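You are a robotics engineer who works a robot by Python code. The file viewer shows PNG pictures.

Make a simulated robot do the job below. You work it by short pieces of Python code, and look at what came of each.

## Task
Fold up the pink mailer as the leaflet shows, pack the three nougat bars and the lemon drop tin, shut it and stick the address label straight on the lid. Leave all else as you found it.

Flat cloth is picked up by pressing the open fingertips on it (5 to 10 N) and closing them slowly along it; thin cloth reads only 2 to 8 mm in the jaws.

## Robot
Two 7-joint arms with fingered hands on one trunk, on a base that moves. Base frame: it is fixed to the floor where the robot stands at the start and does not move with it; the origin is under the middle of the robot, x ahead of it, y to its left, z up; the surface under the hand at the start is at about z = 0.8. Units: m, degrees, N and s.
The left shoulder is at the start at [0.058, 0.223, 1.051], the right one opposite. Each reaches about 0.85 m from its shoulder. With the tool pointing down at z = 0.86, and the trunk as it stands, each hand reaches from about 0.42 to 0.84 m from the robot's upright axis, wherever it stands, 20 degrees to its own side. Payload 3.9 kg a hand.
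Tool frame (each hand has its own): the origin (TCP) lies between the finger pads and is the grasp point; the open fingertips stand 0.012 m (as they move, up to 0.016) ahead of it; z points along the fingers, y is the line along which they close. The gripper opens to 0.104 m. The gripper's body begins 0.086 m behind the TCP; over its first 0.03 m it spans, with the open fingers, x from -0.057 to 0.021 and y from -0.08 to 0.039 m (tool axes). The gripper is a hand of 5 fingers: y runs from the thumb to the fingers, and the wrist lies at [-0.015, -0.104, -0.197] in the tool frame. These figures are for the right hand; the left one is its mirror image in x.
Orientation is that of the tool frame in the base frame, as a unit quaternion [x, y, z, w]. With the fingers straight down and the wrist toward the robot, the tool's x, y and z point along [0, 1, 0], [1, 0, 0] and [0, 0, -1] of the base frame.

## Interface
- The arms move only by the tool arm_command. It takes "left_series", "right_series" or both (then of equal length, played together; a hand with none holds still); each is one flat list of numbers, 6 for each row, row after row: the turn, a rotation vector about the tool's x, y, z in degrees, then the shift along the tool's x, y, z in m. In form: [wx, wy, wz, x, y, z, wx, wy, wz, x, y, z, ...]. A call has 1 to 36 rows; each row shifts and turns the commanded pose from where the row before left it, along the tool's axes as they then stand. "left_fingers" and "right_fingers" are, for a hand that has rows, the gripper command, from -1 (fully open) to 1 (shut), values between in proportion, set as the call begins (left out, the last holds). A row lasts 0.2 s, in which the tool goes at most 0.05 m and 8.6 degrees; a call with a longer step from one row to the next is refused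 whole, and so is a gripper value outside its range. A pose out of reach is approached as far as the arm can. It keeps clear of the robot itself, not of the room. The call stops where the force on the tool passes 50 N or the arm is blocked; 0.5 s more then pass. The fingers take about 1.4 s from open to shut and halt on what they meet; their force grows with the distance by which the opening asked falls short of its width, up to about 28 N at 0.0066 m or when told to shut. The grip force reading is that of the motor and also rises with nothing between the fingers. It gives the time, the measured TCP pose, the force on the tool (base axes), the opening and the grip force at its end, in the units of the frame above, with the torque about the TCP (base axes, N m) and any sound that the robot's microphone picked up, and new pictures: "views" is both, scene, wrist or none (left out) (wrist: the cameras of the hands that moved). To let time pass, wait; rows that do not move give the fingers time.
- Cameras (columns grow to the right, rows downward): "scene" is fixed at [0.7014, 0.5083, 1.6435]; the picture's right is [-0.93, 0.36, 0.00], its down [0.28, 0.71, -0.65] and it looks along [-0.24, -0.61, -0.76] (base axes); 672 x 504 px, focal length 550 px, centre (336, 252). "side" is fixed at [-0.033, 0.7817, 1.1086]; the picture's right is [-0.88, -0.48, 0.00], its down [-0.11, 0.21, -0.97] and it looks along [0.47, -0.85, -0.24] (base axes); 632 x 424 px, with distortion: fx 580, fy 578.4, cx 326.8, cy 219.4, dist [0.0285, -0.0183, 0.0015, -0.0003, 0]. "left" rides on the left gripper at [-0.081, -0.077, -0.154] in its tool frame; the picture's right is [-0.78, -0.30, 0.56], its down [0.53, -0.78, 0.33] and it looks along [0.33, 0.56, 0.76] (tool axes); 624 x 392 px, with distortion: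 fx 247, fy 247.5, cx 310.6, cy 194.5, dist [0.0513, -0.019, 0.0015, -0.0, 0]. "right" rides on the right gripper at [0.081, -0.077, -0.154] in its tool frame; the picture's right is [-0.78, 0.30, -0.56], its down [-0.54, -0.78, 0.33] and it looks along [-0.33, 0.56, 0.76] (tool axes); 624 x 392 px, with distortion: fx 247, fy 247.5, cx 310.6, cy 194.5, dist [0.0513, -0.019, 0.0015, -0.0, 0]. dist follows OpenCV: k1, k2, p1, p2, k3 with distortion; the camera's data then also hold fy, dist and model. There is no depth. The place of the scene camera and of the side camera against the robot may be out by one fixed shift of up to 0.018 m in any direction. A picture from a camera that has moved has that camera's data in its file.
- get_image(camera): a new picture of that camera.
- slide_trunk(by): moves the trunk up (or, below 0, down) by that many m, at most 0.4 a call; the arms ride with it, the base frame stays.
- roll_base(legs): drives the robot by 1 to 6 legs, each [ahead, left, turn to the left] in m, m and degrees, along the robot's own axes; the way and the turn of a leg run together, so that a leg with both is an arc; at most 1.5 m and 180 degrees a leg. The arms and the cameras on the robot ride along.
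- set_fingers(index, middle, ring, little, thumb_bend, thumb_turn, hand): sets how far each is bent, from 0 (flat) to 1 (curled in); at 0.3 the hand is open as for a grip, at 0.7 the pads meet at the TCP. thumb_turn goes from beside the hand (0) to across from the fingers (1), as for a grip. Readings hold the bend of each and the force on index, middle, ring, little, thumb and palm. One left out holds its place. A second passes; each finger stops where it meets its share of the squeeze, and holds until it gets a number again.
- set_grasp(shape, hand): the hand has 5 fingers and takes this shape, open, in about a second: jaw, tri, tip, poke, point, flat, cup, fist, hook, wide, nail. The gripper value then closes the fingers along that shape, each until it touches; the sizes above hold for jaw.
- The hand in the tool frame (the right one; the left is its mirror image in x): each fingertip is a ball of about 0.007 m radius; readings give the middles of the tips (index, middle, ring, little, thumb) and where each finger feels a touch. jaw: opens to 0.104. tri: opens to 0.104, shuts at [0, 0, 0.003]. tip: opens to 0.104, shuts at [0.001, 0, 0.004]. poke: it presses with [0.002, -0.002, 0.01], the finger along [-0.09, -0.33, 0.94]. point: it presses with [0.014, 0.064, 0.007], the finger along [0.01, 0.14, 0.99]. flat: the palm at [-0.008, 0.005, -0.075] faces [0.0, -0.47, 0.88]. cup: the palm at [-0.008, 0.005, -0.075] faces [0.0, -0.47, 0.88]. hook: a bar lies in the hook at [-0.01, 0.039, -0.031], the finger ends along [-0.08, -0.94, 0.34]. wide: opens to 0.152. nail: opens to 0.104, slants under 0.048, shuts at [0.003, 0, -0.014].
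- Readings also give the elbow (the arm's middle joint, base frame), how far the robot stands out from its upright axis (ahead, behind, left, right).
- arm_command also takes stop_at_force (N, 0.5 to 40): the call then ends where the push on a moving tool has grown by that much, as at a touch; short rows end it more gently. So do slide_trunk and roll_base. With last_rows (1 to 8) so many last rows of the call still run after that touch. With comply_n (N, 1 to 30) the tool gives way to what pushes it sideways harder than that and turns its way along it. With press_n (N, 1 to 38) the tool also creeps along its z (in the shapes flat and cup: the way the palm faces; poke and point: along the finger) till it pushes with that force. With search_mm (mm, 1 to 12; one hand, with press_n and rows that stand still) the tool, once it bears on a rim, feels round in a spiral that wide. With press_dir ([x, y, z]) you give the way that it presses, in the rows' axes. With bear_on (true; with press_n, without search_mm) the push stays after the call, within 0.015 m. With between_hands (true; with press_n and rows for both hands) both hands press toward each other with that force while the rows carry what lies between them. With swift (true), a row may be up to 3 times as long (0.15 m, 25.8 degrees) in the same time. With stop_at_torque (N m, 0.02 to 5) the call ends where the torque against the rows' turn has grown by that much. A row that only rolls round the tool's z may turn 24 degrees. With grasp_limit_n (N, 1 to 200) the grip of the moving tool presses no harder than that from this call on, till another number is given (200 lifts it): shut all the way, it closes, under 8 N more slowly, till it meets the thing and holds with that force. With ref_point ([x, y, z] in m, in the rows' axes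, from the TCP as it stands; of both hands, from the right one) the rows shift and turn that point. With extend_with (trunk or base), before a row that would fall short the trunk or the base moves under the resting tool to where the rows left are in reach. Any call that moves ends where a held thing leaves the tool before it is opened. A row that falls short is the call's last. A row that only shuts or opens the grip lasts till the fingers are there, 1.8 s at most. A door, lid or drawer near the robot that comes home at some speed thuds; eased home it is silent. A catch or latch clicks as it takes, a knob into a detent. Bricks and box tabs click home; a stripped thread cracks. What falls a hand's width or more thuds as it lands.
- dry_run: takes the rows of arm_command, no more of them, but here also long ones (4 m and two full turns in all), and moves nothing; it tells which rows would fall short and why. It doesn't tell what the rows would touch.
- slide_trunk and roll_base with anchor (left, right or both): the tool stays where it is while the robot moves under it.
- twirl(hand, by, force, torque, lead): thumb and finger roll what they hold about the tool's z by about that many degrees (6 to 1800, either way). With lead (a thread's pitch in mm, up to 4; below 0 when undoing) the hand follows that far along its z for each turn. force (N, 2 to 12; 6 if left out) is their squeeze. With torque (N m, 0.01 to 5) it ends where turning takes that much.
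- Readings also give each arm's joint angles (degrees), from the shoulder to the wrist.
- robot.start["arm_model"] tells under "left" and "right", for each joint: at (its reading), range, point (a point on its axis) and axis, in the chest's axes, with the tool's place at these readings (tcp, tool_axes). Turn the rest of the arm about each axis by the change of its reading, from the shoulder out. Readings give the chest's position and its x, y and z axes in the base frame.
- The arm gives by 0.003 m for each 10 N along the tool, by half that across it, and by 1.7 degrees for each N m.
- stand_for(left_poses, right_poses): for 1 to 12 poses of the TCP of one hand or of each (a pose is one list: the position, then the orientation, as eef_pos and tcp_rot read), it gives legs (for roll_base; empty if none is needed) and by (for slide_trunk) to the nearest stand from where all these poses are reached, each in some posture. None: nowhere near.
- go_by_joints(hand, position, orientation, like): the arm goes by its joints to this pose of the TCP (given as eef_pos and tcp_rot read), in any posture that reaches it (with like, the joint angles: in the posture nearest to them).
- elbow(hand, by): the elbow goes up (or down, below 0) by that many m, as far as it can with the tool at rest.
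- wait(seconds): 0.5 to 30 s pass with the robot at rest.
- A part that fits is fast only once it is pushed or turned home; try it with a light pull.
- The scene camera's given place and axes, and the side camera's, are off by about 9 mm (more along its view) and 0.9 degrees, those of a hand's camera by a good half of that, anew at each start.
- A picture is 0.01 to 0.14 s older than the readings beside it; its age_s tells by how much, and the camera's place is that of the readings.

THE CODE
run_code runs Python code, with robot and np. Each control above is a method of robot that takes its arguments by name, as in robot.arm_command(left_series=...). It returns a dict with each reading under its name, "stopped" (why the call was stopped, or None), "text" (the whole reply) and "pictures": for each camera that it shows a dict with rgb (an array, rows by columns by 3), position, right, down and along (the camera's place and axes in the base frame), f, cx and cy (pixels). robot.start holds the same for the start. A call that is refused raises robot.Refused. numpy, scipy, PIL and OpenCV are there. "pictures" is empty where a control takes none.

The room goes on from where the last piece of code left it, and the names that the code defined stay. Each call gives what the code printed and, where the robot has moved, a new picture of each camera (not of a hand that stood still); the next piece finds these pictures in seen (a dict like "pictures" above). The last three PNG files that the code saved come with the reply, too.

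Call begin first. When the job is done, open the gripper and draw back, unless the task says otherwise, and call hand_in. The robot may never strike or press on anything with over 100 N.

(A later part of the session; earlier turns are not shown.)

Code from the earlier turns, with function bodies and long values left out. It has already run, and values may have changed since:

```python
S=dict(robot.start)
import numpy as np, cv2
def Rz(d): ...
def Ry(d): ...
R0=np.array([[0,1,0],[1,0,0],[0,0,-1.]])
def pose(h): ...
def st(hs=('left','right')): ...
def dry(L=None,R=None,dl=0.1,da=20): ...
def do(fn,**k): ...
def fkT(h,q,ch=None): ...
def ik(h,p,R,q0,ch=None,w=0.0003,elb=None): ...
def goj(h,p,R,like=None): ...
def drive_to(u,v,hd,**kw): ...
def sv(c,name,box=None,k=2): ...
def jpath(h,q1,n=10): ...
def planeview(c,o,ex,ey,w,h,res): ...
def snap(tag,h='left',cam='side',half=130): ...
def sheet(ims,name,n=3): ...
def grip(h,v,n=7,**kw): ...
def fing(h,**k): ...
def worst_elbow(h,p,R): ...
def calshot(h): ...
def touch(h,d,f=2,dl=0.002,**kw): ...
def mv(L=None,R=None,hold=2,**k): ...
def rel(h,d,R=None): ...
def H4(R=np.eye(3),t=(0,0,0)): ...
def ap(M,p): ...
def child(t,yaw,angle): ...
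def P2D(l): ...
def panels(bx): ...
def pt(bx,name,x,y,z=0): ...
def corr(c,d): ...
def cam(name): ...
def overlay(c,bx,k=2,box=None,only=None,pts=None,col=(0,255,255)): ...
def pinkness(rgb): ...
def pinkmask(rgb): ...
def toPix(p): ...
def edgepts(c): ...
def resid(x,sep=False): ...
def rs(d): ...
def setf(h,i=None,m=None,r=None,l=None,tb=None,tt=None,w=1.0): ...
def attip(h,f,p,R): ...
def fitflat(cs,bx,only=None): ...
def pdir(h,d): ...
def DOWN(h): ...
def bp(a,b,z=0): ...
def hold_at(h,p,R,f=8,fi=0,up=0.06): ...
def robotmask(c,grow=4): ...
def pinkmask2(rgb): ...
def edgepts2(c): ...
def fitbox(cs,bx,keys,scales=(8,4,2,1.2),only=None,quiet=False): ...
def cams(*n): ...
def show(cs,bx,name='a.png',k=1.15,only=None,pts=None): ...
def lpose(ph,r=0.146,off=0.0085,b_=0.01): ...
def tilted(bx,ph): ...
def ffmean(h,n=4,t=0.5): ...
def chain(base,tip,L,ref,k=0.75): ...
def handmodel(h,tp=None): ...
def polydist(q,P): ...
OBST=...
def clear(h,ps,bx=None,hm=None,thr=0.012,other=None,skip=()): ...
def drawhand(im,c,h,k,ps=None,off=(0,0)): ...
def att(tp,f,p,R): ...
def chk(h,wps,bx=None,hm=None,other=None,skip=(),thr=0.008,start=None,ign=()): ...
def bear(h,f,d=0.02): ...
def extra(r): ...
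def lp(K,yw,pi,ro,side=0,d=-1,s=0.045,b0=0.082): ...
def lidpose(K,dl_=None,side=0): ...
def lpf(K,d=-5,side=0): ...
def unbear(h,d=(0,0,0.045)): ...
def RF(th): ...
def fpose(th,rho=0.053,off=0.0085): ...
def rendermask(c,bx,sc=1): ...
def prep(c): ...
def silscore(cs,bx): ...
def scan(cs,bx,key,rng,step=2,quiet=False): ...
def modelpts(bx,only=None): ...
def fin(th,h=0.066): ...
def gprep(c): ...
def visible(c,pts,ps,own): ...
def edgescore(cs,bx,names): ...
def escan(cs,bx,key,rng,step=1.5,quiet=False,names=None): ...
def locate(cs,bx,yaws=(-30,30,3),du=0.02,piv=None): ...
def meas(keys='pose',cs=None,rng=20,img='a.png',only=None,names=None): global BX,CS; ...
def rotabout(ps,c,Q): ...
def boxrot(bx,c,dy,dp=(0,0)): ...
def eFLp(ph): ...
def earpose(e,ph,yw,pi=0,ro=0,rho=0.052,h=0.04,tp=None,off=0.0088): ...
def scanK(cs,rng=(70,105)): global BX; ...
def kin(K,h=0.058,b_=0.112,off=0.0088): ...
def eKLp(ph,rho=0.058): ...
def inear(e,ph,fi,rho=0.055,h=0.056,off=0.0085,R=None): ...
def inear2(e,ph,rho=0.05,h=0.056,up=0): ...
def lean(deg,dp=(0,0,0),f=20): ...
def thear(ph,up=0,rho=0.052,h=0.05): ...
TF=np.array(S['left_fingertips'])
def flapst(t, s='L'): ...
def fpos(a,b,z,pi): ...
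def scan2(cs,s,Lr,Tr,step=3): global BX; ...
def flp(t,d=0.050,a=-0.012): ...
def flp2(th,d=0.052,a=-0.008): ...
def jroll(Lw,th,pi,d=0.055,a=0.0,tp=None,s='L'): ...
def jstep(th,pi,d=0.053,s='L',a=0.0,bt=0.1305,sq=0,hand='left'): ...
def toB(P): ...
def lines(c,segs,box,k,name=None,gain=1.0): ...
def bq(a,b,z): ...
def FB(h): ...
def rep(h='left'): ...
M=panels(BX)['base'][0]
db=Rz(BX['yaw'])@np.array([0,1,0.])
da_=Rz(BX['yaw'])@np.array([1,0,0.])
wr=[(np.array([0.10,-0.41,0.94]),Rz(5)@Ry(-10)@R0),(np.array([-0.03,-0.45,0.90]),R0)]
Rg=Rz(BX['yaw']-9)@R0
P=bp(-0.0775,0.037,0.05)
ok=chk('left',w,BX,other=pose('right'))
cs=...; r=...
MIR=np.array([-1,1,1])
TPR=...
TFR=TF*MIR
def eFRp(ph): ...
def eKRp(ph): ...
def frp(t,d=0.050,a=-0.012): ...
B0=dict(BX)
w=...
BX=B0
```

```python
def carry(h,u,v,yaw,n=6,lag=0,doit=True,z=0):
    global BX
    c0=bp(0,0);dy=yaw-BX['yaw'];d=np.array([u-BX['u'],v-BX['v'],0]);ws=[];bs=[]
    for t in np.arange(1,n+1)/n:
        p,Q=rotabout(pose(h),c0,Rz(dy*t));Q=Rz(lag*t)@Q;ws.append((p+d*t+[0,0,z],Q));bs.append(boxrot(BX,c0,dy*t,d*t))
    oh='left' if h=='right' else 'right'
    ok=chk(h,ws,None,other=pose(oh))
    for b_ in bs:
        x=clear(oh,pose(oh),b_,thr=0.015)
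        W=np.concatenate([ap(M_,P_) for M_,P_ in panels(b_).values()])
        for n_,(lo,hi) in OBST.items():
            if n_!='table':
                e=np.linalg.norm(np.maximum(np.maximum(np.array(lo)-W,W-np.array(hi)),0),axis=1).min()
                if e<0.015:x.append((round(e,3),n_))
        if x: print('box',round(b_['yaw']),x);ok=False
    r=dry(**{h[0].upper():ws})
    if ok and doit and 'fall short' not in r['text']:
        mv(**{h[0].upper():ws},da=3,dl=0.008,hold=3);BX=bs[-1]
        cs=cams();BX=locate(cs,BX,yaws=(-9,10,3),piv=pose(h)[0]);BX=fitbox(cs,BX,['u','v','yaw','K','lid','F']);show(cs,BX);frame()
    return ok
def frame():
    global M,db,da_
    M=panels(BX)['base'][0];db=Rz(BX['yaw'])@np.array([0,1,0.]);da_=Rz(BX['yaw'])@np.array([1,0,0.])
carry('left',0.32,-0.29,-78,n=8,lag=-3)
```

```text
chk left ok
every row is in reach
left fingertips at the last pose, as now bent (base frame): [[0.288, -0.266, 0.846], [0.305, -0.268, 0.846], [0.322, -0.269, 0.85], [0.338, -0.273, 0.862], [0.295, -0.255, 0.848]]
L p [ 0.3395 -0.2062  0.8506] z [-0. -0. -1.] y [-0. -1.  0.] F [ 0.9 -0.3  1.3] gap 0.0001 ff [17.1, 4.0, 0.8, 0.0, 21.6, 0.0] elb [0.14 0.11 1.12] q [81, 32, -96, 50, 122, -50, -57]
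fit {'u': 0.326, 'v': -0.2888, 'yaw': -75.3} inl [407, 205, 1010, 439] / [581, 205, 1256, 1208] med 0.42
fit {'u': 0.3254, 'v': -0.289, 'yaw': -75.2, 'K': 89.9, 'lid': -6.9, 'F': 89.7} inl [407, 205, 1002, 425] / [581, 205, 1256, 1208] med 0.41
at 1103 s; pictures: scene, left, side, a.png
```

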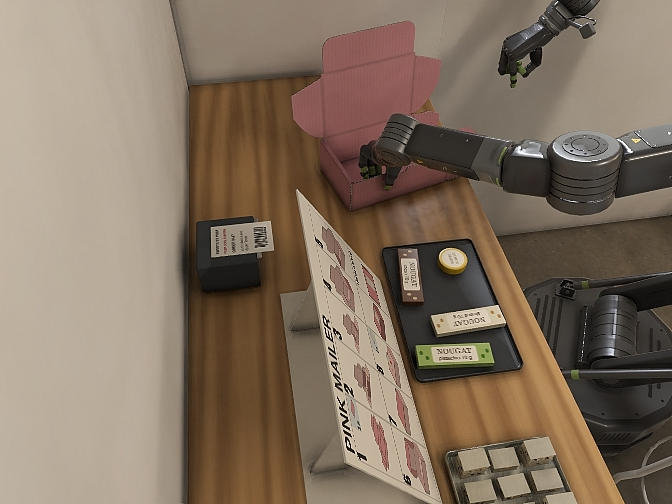

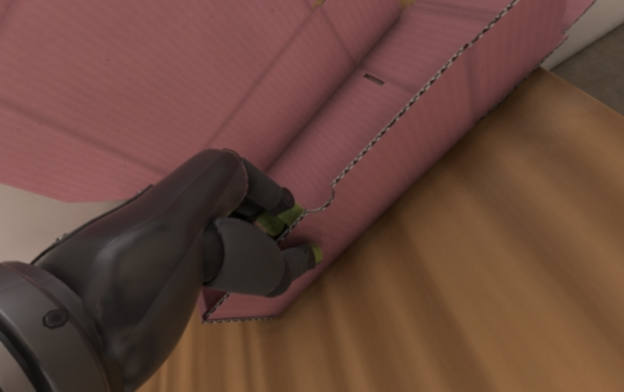

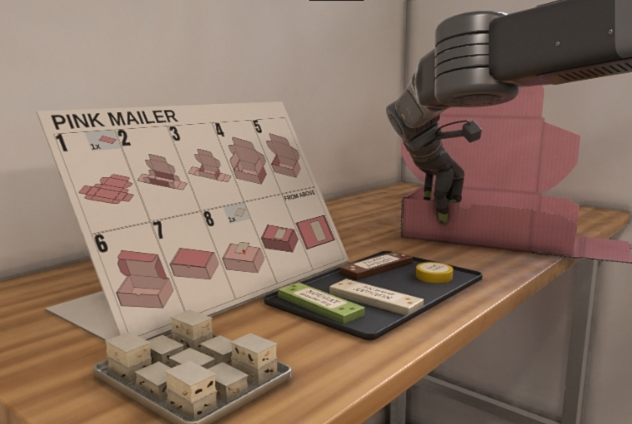

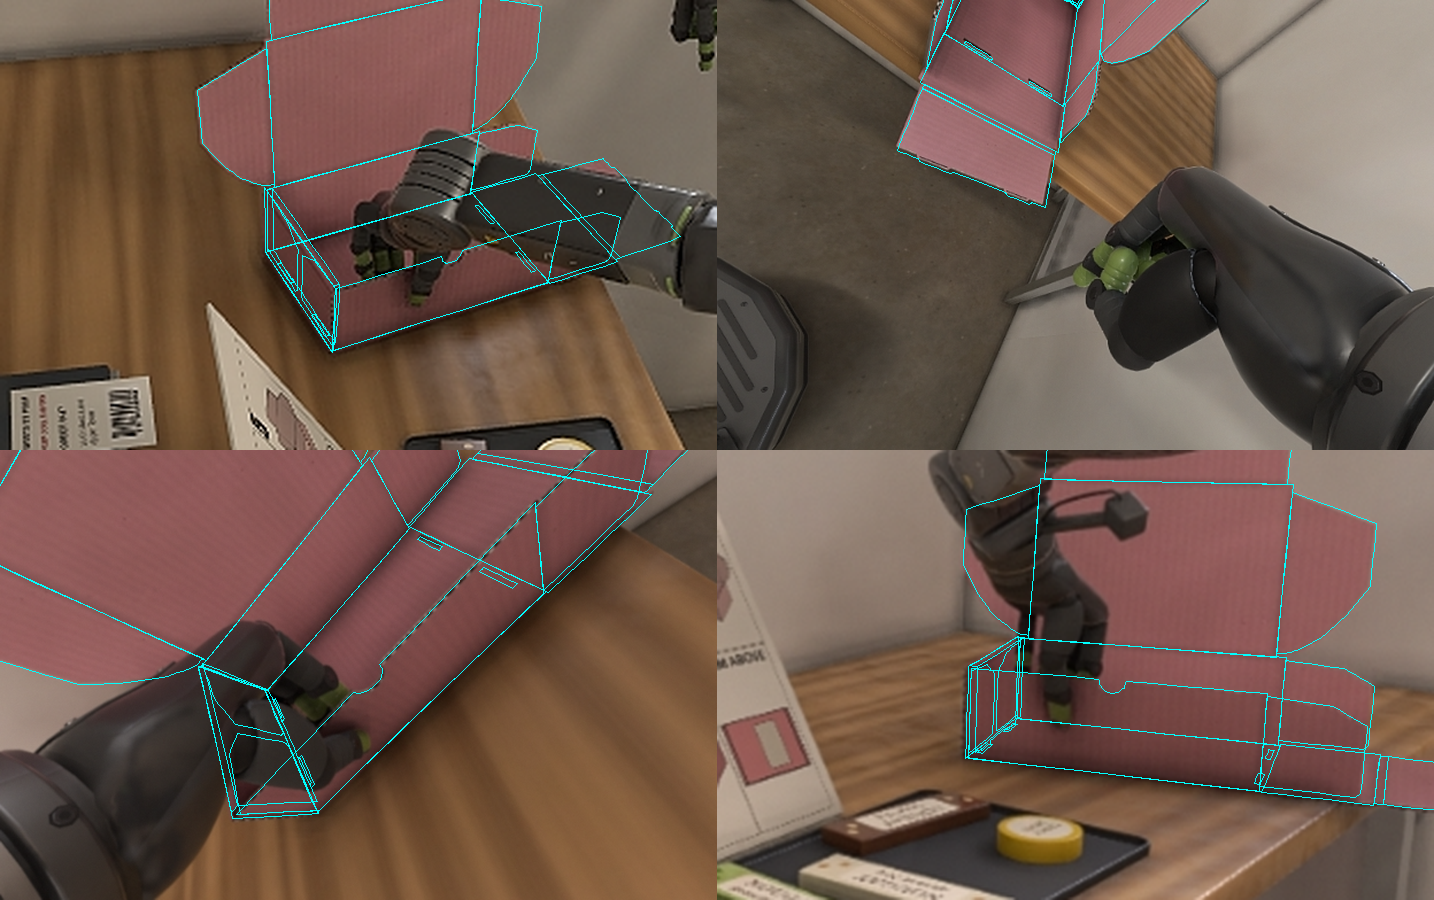

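```python
grip('left',1,3,grasp_limit_n=200)
mv(L=rel('left',[0,0,0]),hold=6,press_n=12,press_dir=DOWN('left'),bear_on=True)
do('set_grasp',shape='point',hand='right');setf('right',i=0,w=1.5)
TPR=np.array(S['right_fingertips'])
BX.update(K=87,lid=-3)
cs=cams();BX=fitbox(cs,BX,['u','v','yaw','K','lid','F']);frame()
p0=eKRp(-10)
w=[(p0[0]-db*0.04+[0,0,0.03],p0[1]),(p0[0]+[0,0,0.005],p0[1]),p0]
ok=chk('right',w,BX,other=pose('left'),thr=0.006)
phs=[0,15,30,45,60,80,100,112,120]
chk('right',[eKRp(p) for p in phs],[dict(BX,eKR=p) for p in phs],other=pose('left'),start=p0,ign=('indexD',),thr=0.006)
if ok:
    mv(R=w,dl=0.02)
    mv(R=[eKRp(p) for p in(0,15,30,45,60)],dl=0.004,stop_at_force=5)
    BX['eKR']=55;cs=cams();BX=fitbox(cs,BX,['u','v','yaw','K','lid']);meas('eKR:35',cs=cs)
```

```text
L p [ 0.3381 -0.2057  0.8502] z [-0.   -0.01 -1.  ] y [-0.   -1.    0.01] F [ 0.4  1.3 11.9] gap 0.0001 ff [20.5, 5.5, 1.6, 0.0, 29.0, 0.0] elb [0.15 0.1  1.12] q [81, 32, -96, 49, 122, -50, -57]
right bend [0.0, 1.0, 1.0, 0.99, 0.98, 0.87] [[0.0118, 0.0964, -0.0247], [-0.0101, -0.0069, -0.0569], [-0.0252, -0.0092, -0.0618], [-0.0371, -0.0098, -0.0665], [0.0177, 0.0296, -0.0266]]
fit {'u': 0.3256, 'v': -0.288, 'yaw': -75.2, 'K': 89.8, 'lid': -6.8, 'F': 90.9} inl [403, 199, 1027, 403] / [639, 199, 1235, 1177] med 0.38
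chk right ok
 wp 0 ik 0.0 elb -0.543 [(4, 'indexM', 'eKR')]
chk right see above
R p [ 0.1014 -0.4768  0.8156] z [-0.18 -0.09 -0.98] y [ 0.87  0.44 -0.2 ] F [-0.9 -0.1  0.5] gap 0.0513 ff [0.0, 0.0, 0.1, 0.0, 0.0, 0.1] elb [-0.22 -0.54  1.17] q [93, 27, -120, 70, 115, -39, -27]
  err right [-0.0008  0.0026  0.0003] 0.5
R p [ 0.1007 -0.4132  0.8095] z [-0.15 -0.07 -0.99] y [ 0.91  0.38 -0.16] F [-0.1  0.1 -0.3] gap 0.0557 ff [0.8, 0.0, 0.0, 0.0, 0.0, 0.0] elb [-0.2  -0.53  1.19] q [97, 24, -126, 82, 101, -30, -1]
  err right [ 0.0008 -0.0026 -0.0018] 0.6
fit {'u': 0.3259, 'v': -0.2887, 'yaw': -75.3, 'K': 91.5, 'lid': -9.3} inl [398, 420, 973, 405] / [579, 583, 1207, 1210] med 0.44
escan eKR 69.5 peak 6.2 next 5.4 med 4.3
at 1118 s; pictures: scene, right, side, a.png
```

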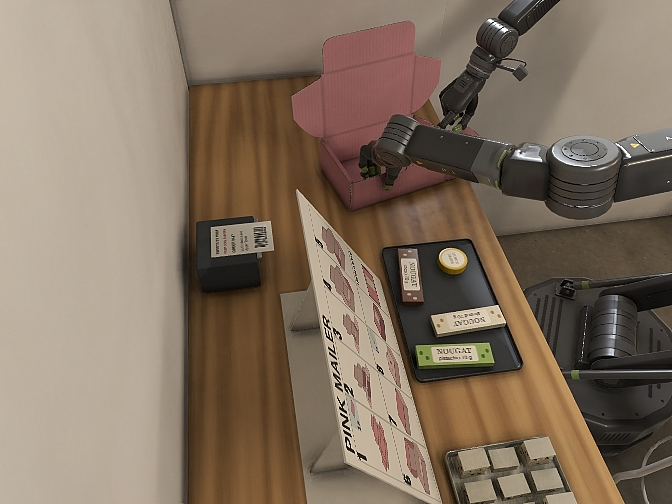

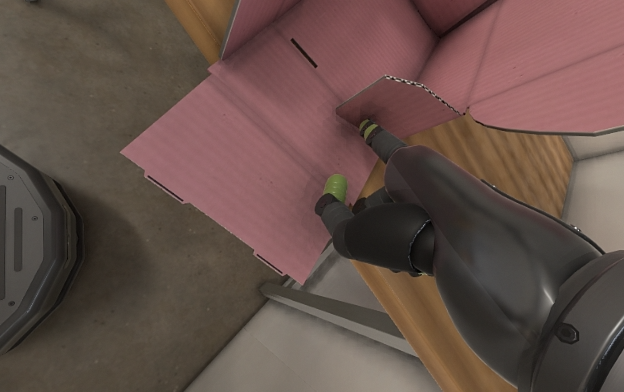

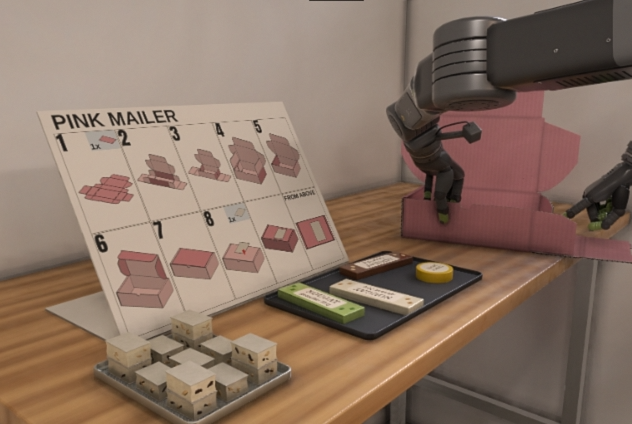

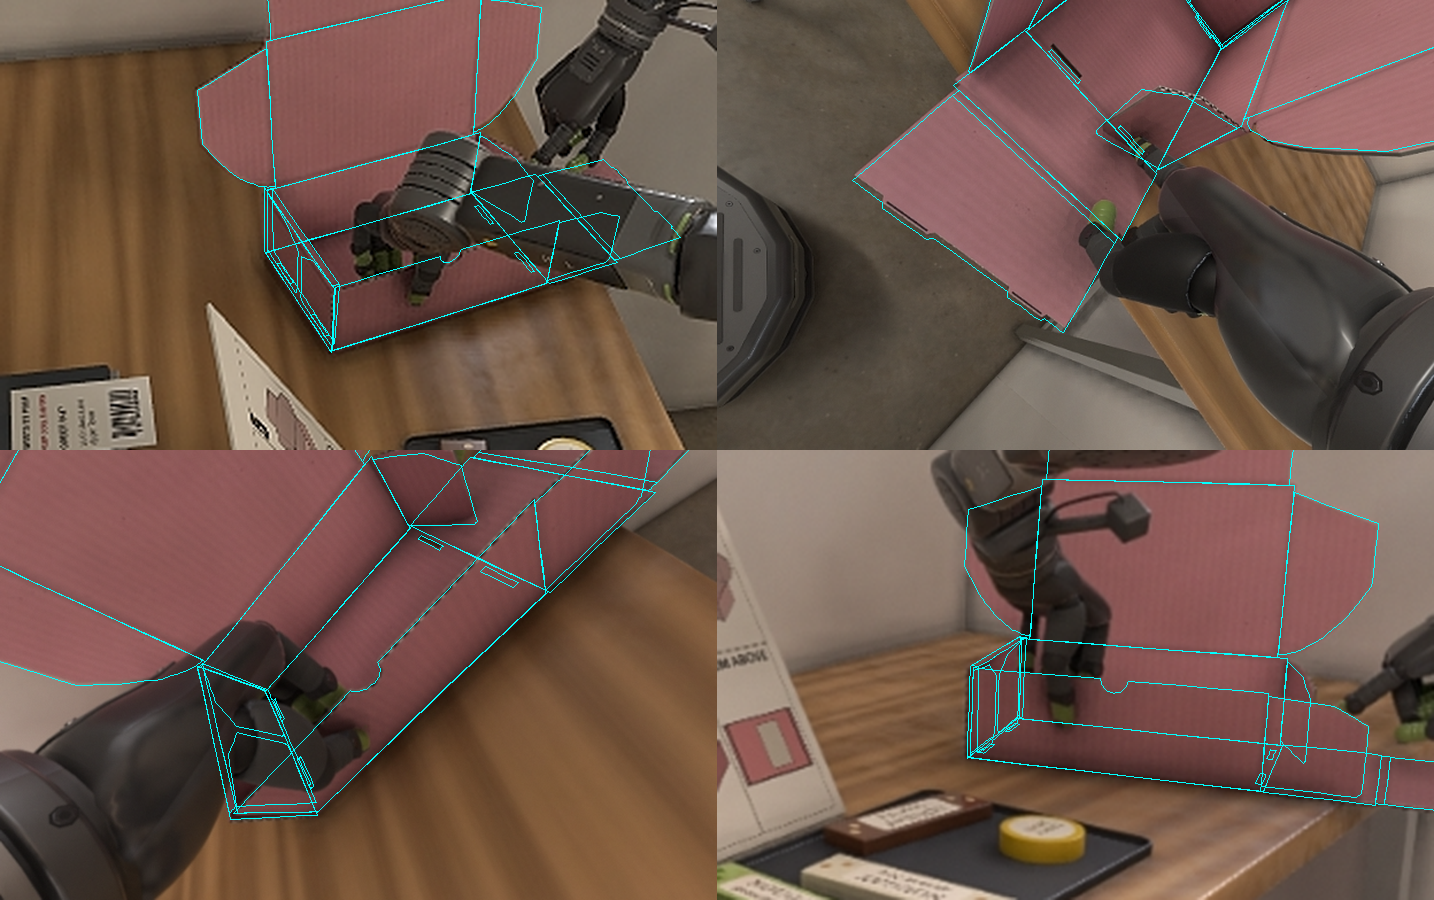

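```python
BX.update(K=88,lid=-4)
mv(R=[eKRp(p) for p in(75,90,102,113)],dl=0.004,stop_at_force=5)
BX['eKR']=116;meas('eKR:20',img='b.png')
do('wait',seconds=7)
mv(R=[rel('right',-db*0.02-da_*0.006),rel('right',-db*0.06-da_*0.015+[0,0,0.01])],dl=0.008,hold=3)
BX['eKR']=92;meas('eKR:25')
```

```text
R p [ 0.1335 -0.3639  0.8106] z [-0.1  -0.01 -0.99] y [ 0.99  0.13 -0.1 ] F [-1.6  0.2  0.4] gap 0.0497 ff [0.5, 0.0, 0.1, 0.1, 0.0, 0.1] elb [-0.18 -0.51  1.17] q [94, 19, -122, 83, 74, -32, 40]
escan eKR 115.4 peak 9.8 next 8.3 med 7.3
R p [ 0.0735 -0.3645  0.8225] z [-0.1  -0.01 -0.99] y [ 0.99  0.13 -0.1 ] F [-0.5  0.5  0.1] gap 0.0513 ff [0.1, 0.1, 0.1, 0.1, 0.0, 0.0] elb [-0.22 -0.54  1.18] q [96, 28, -122, 99, 61, -35, 51]
  err right [0.0019 0.0002 0.0019] 0.0
escan eKR 90.3 peak 8.6 next 8.4 med 7.6
at 1133 s; pictures: scene, right, side, b.png, a.png
```

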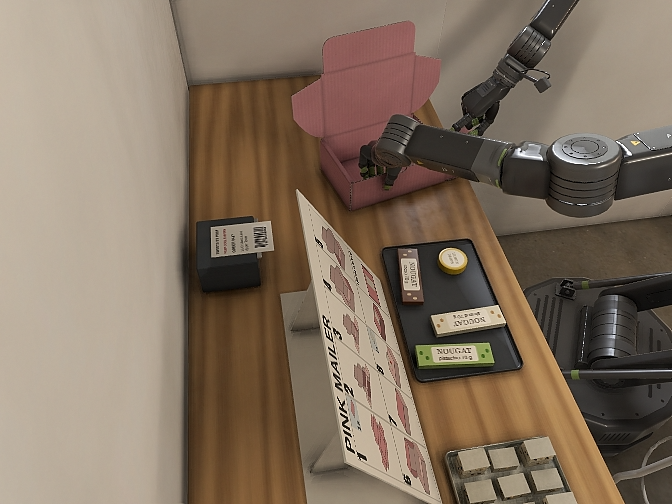

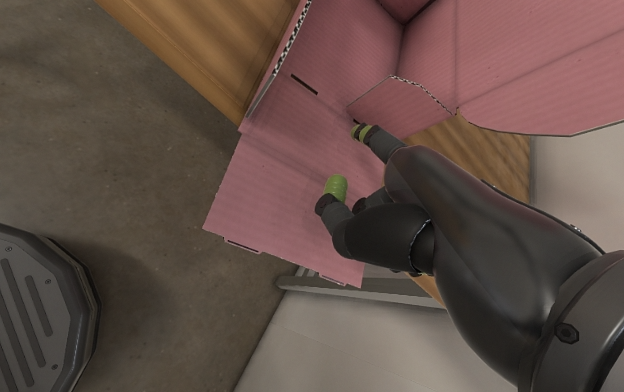

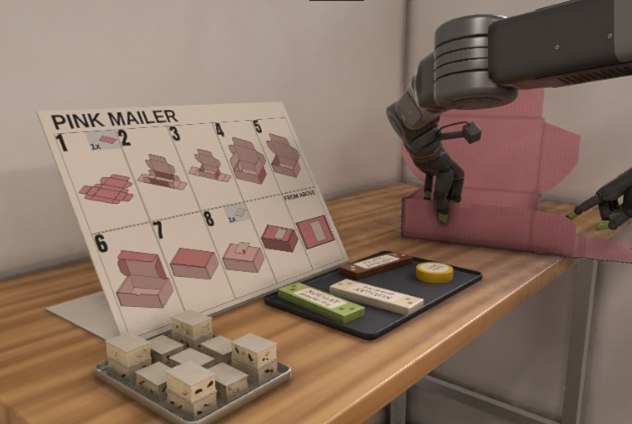

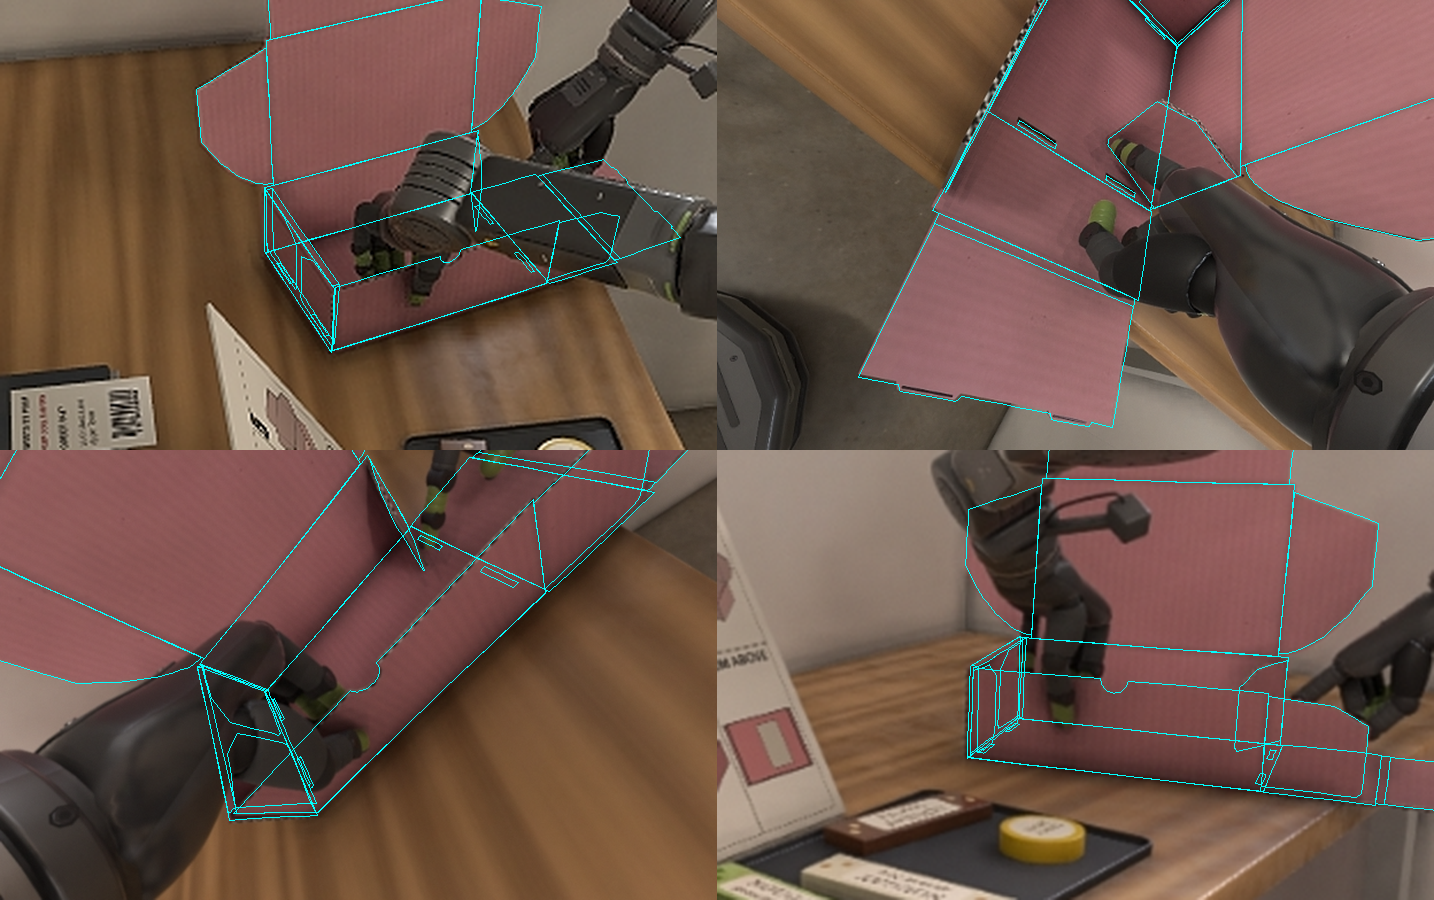

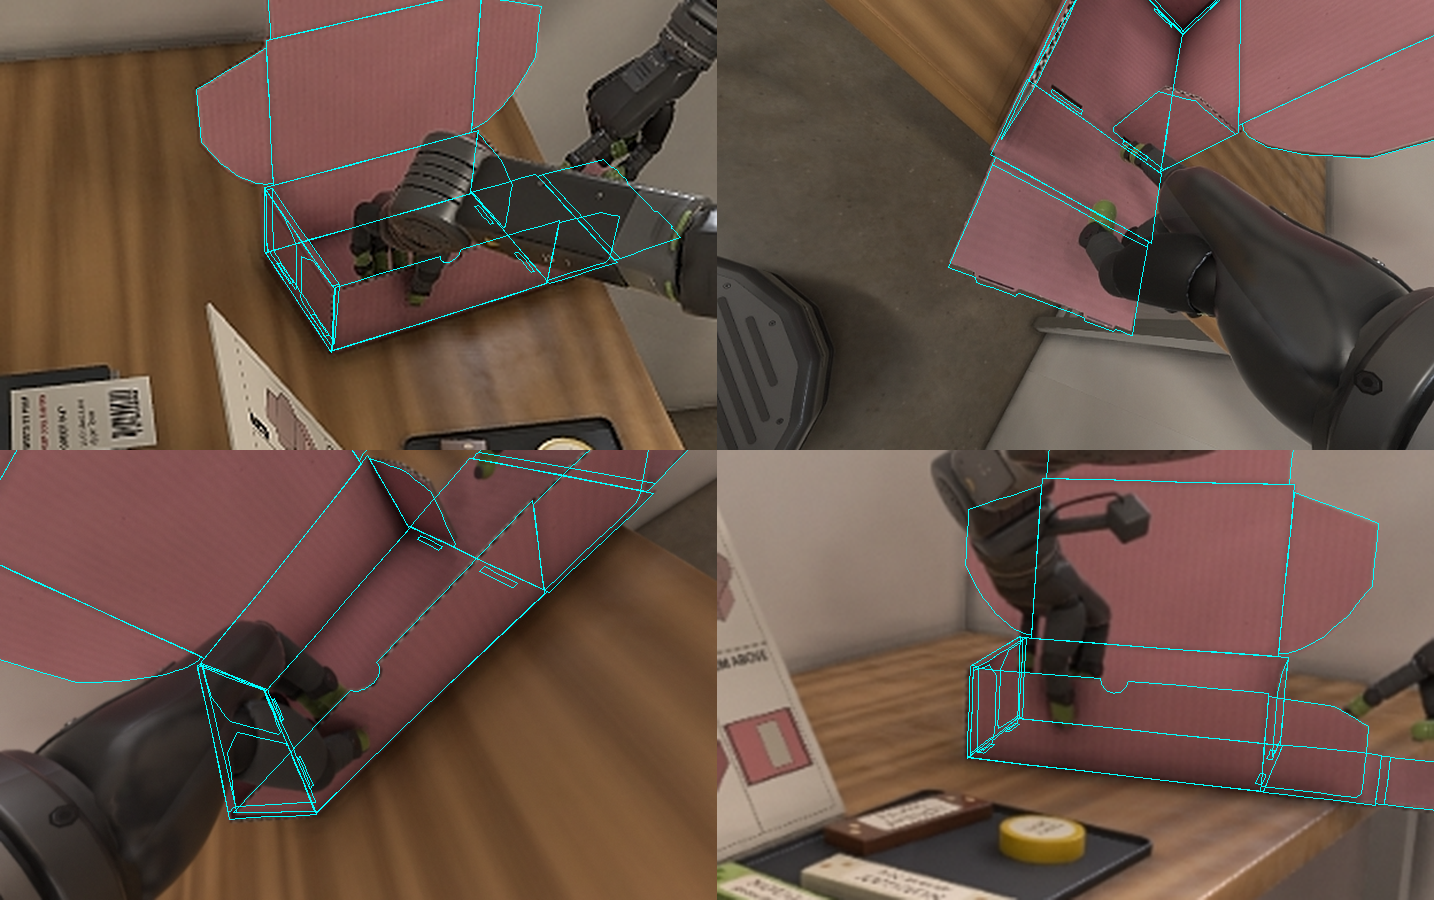

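```python
def eFRp(ph): return earpose('eFR',ph,-np.interp(ph,[0,130],[-45,-76]),pi=8,h=0.024,rho=0.054,tp=TPR)
p0=eFRp(-14)
R1=Rz(BX['yaw']+70)@Ry(8)@R0
w=[att(TPR,0,bp(0.0,-0.215,0.045),R1),att(TPR,0,bp(-0.10,-0.215,0.04),R1),att(TPR,0,bp(-0.108,-0.18,0.03),p0[1]),p0]
ok=chk('right',w,BX,other=pose('left'),thr=0.006)
phs=[0,15,30,45,60,80,100,112,120]
chk('right',[eFRp(p) for p in phs],[dict(BX,eFR=p) for p in phs],other=pose('left'),start=p0,ign=('indexD',),thr=0.006)
r=dry(R=w+[eFRp(p) for p in phs])
if ok and 'fall short' not in r['text']:
    mv(R=w,dl=0.02)
    r=mv(R=[eFRp(p) for p in(0,15,30,45,60,75,90,100,110)],dl=0.004,stop_at_force=5)
    BX['eFR']=110 if not r['stopped'] else 40;cs=cams();BX=fitbox(cs,BX,['u','v','yaw','F']);meas('eFR:30',cs=cs)
```

```text
chk right ok
chk right ok
every row is in reach
right fingertips at the last pose, as now bent (base frame): [[0.166, -0.324, 0.824], [0.065, -0.324, 0.87], [0.061, -0.338, 0.875], [0.058, -0.35, 0.879], [0.103, -0.304, 0.835]]
R p [ 0.0441 -0.1955  0.8122] z [-0.12  0.07 -0.99] y [ 0.86 -0.5  -0.13] F [-0.3 -0.6 -0.4] gap 0.0513 ff [0.1, 0.0, 0.0, 0.1, 0.1, 0.1] elb [-0.13 -0.44  1.12] q [84, 4, -110, 105, 47, -81, 110]
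  err right [-0.0022  0.0008 -0.0026] 0.3
R p [ 0.1158 -0.2993  0.8151] z [-0.14  0.01 -0.99] y [ 0.99 -0.08 -0.14] F [-0.5 -0.5 -0.4] gap 0.0553 ff [0.7, 0.1, 0.1, 0.0, 0.0, 0.1] elb [-0.17 -0.49  1.15] q [89, 16, -113, 92, 57, -51, 66]
fit {'u': 0.3257, 'v': -0.2889, 'yaw': -75.2, 'F': 91.0} inl [388, 762, 1143, 409] / [561, 932, 1430, 1231] med 0.51
escan eFR 103.4 peak 9.8 next 7.9 med 6.1
at 1147 s; pictures: scene, right, side, a.png
```

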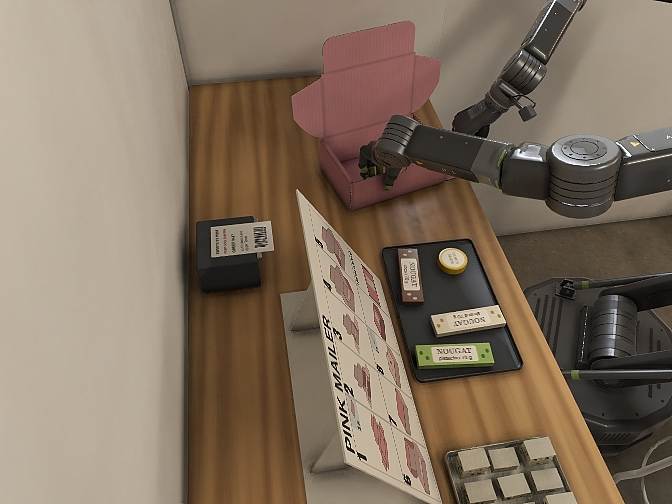

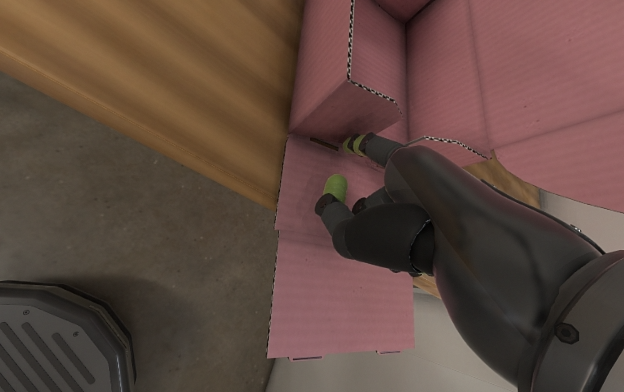

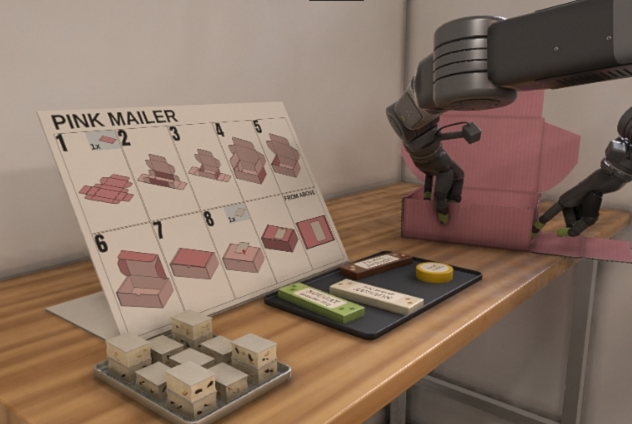

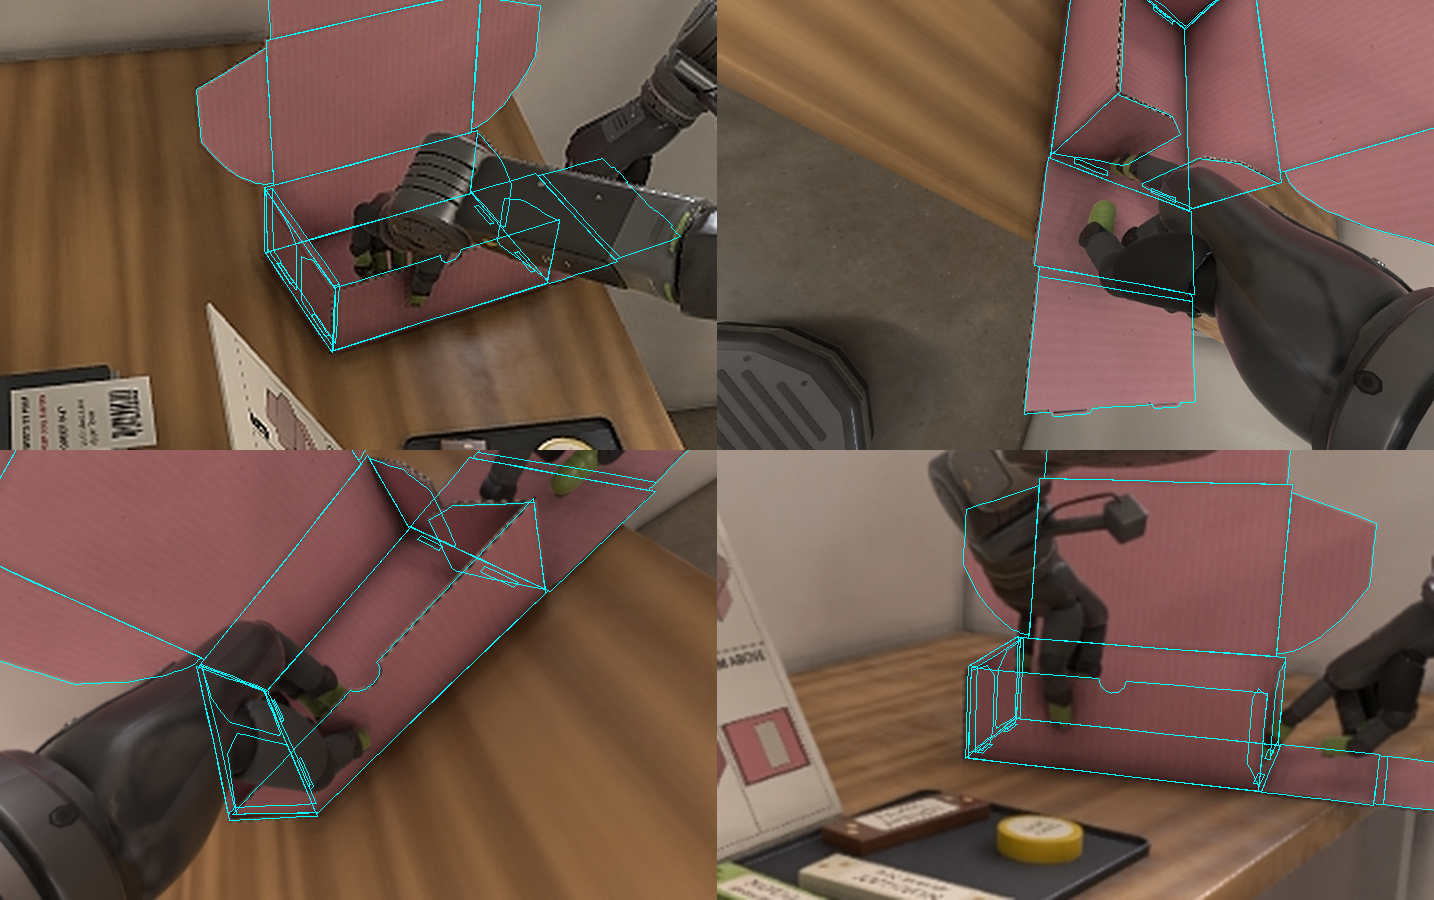

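```python
mv(R=[eFRp(p) for p in(117,123)],dl=0.004,stop_at_force=5)
BX['eFR']=116;meas('eFR:16',img=None)
do('wait',seconds=7)
mv(R=[rel('right',-db*0.02+da_*0.004),rel('right',-db*0.07+da_*0.008+[0,0,0.02])],dl=0.008,hold=3)
BX['eFR']=92;meas('eFR:22 eKR:12')
```

```text
R p [ 0.1264 -0.2969  0.8124] z [-0.14  0.01 -0.99] y [ 0.99 -0.02 -0.14] F [ 0.2 -0.6 -0.7] gap 0.0597 ff [0.9, 0.0, 0.1, 0.0, 0.0, 0.0] elb [-0.16 -0.49  1.15] q [89, 14, -114, 88, 60, -47, 60]
escan eFR 114.1 peak 9.6 next 7.8 med 7.1
R p [ 0.062  -0.3252  0.8314] z [-0.14  0.01 -0.99] y [ 0.99 -0.01 -0.14] F [-0.4 -1.  -0.4] gap 0.0515 ff [0.1, 0.0, 0.0, 0.0, 0.1, 0.0] elb [-0.21 -0.53  1.17] q [93, 26, -115, 105, 55, -50, 65]
  err right [ 0.0014 -0.0025 -0.0008] 0.2
escan eFR 100.0 peak 8.9 next 6.5 med 5.3
escan eKR 89.9 peak 10.7 next 8.3 med 8.3
at 1160 s; pictures: scene, right, side, a.png
```

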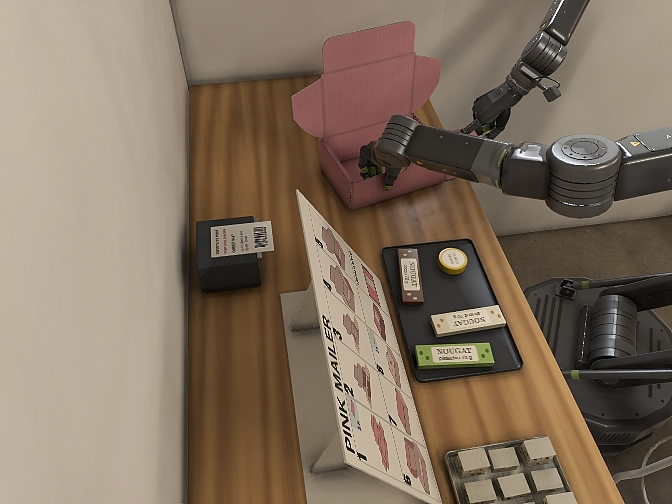

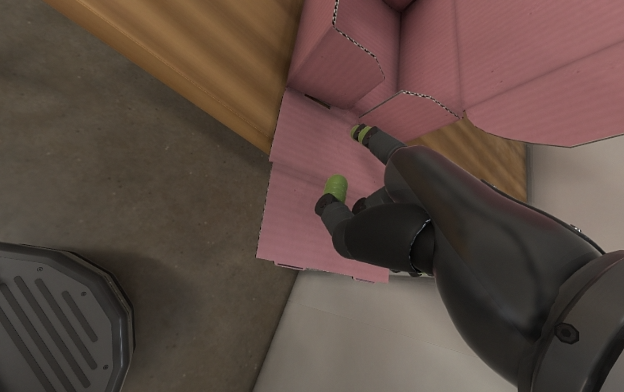

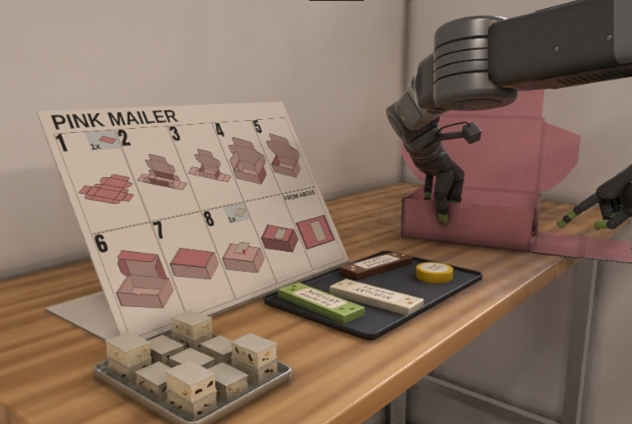

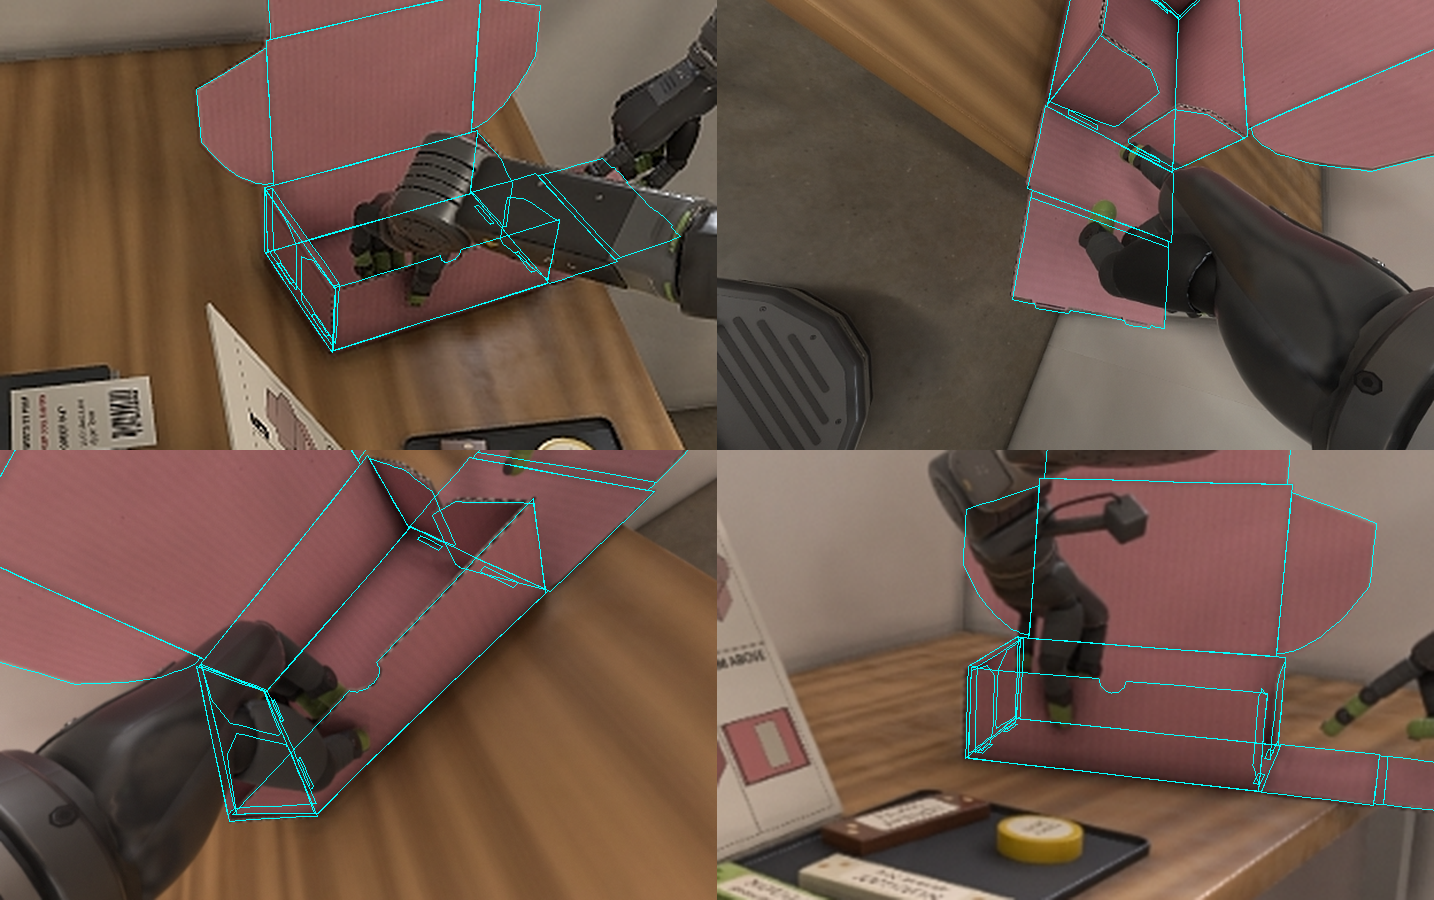

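```python
mv(L=rel('left',-da_*0.0035),dl=0.001,hold=4,press_n=12,press_dir=DOWN('left'),bear_on=True)
cs=cams();BX=fitbox(cs,BX,['u','v','yaw','F','K','lid']);meas('F:6 eFR:18 eKR:12',cs=cs);frame()
```

```text
L p [ 0.3388 -0.2052  0.8482] z [-0.   -0.01 -1.  ] y [-0.   -1.    0.01] F [ 3.  -3.6 12.6] gap 0.0001 ff [20.5, 8.4, 2.1, 0.0, 27.5, 0.0] elb [0.15 0.11 1.12] q [82, 33, -95, 51, 122, -50, -56]
  err left [ 0.0008 -0.0026  0.0004] 0.2
fit {'u': 0.3275, 'v': -0.2888, 'yaw': -75.1, 'F': 90.2, 'K': 88.5, 'lid': -3.3} inl [387, 526, 1193, 412] / [572, 703, 1421, 1186] med 0.62
escan F 89.5 peak 48.2 next None med 41.9
escan eFR 99.3 peak 8.8 next 7.1 med 5.4
escan eKR 88.4 peak 10.0 next 9.0 med 8.7
at 1162 s; pictures: scene, side, a.png
```

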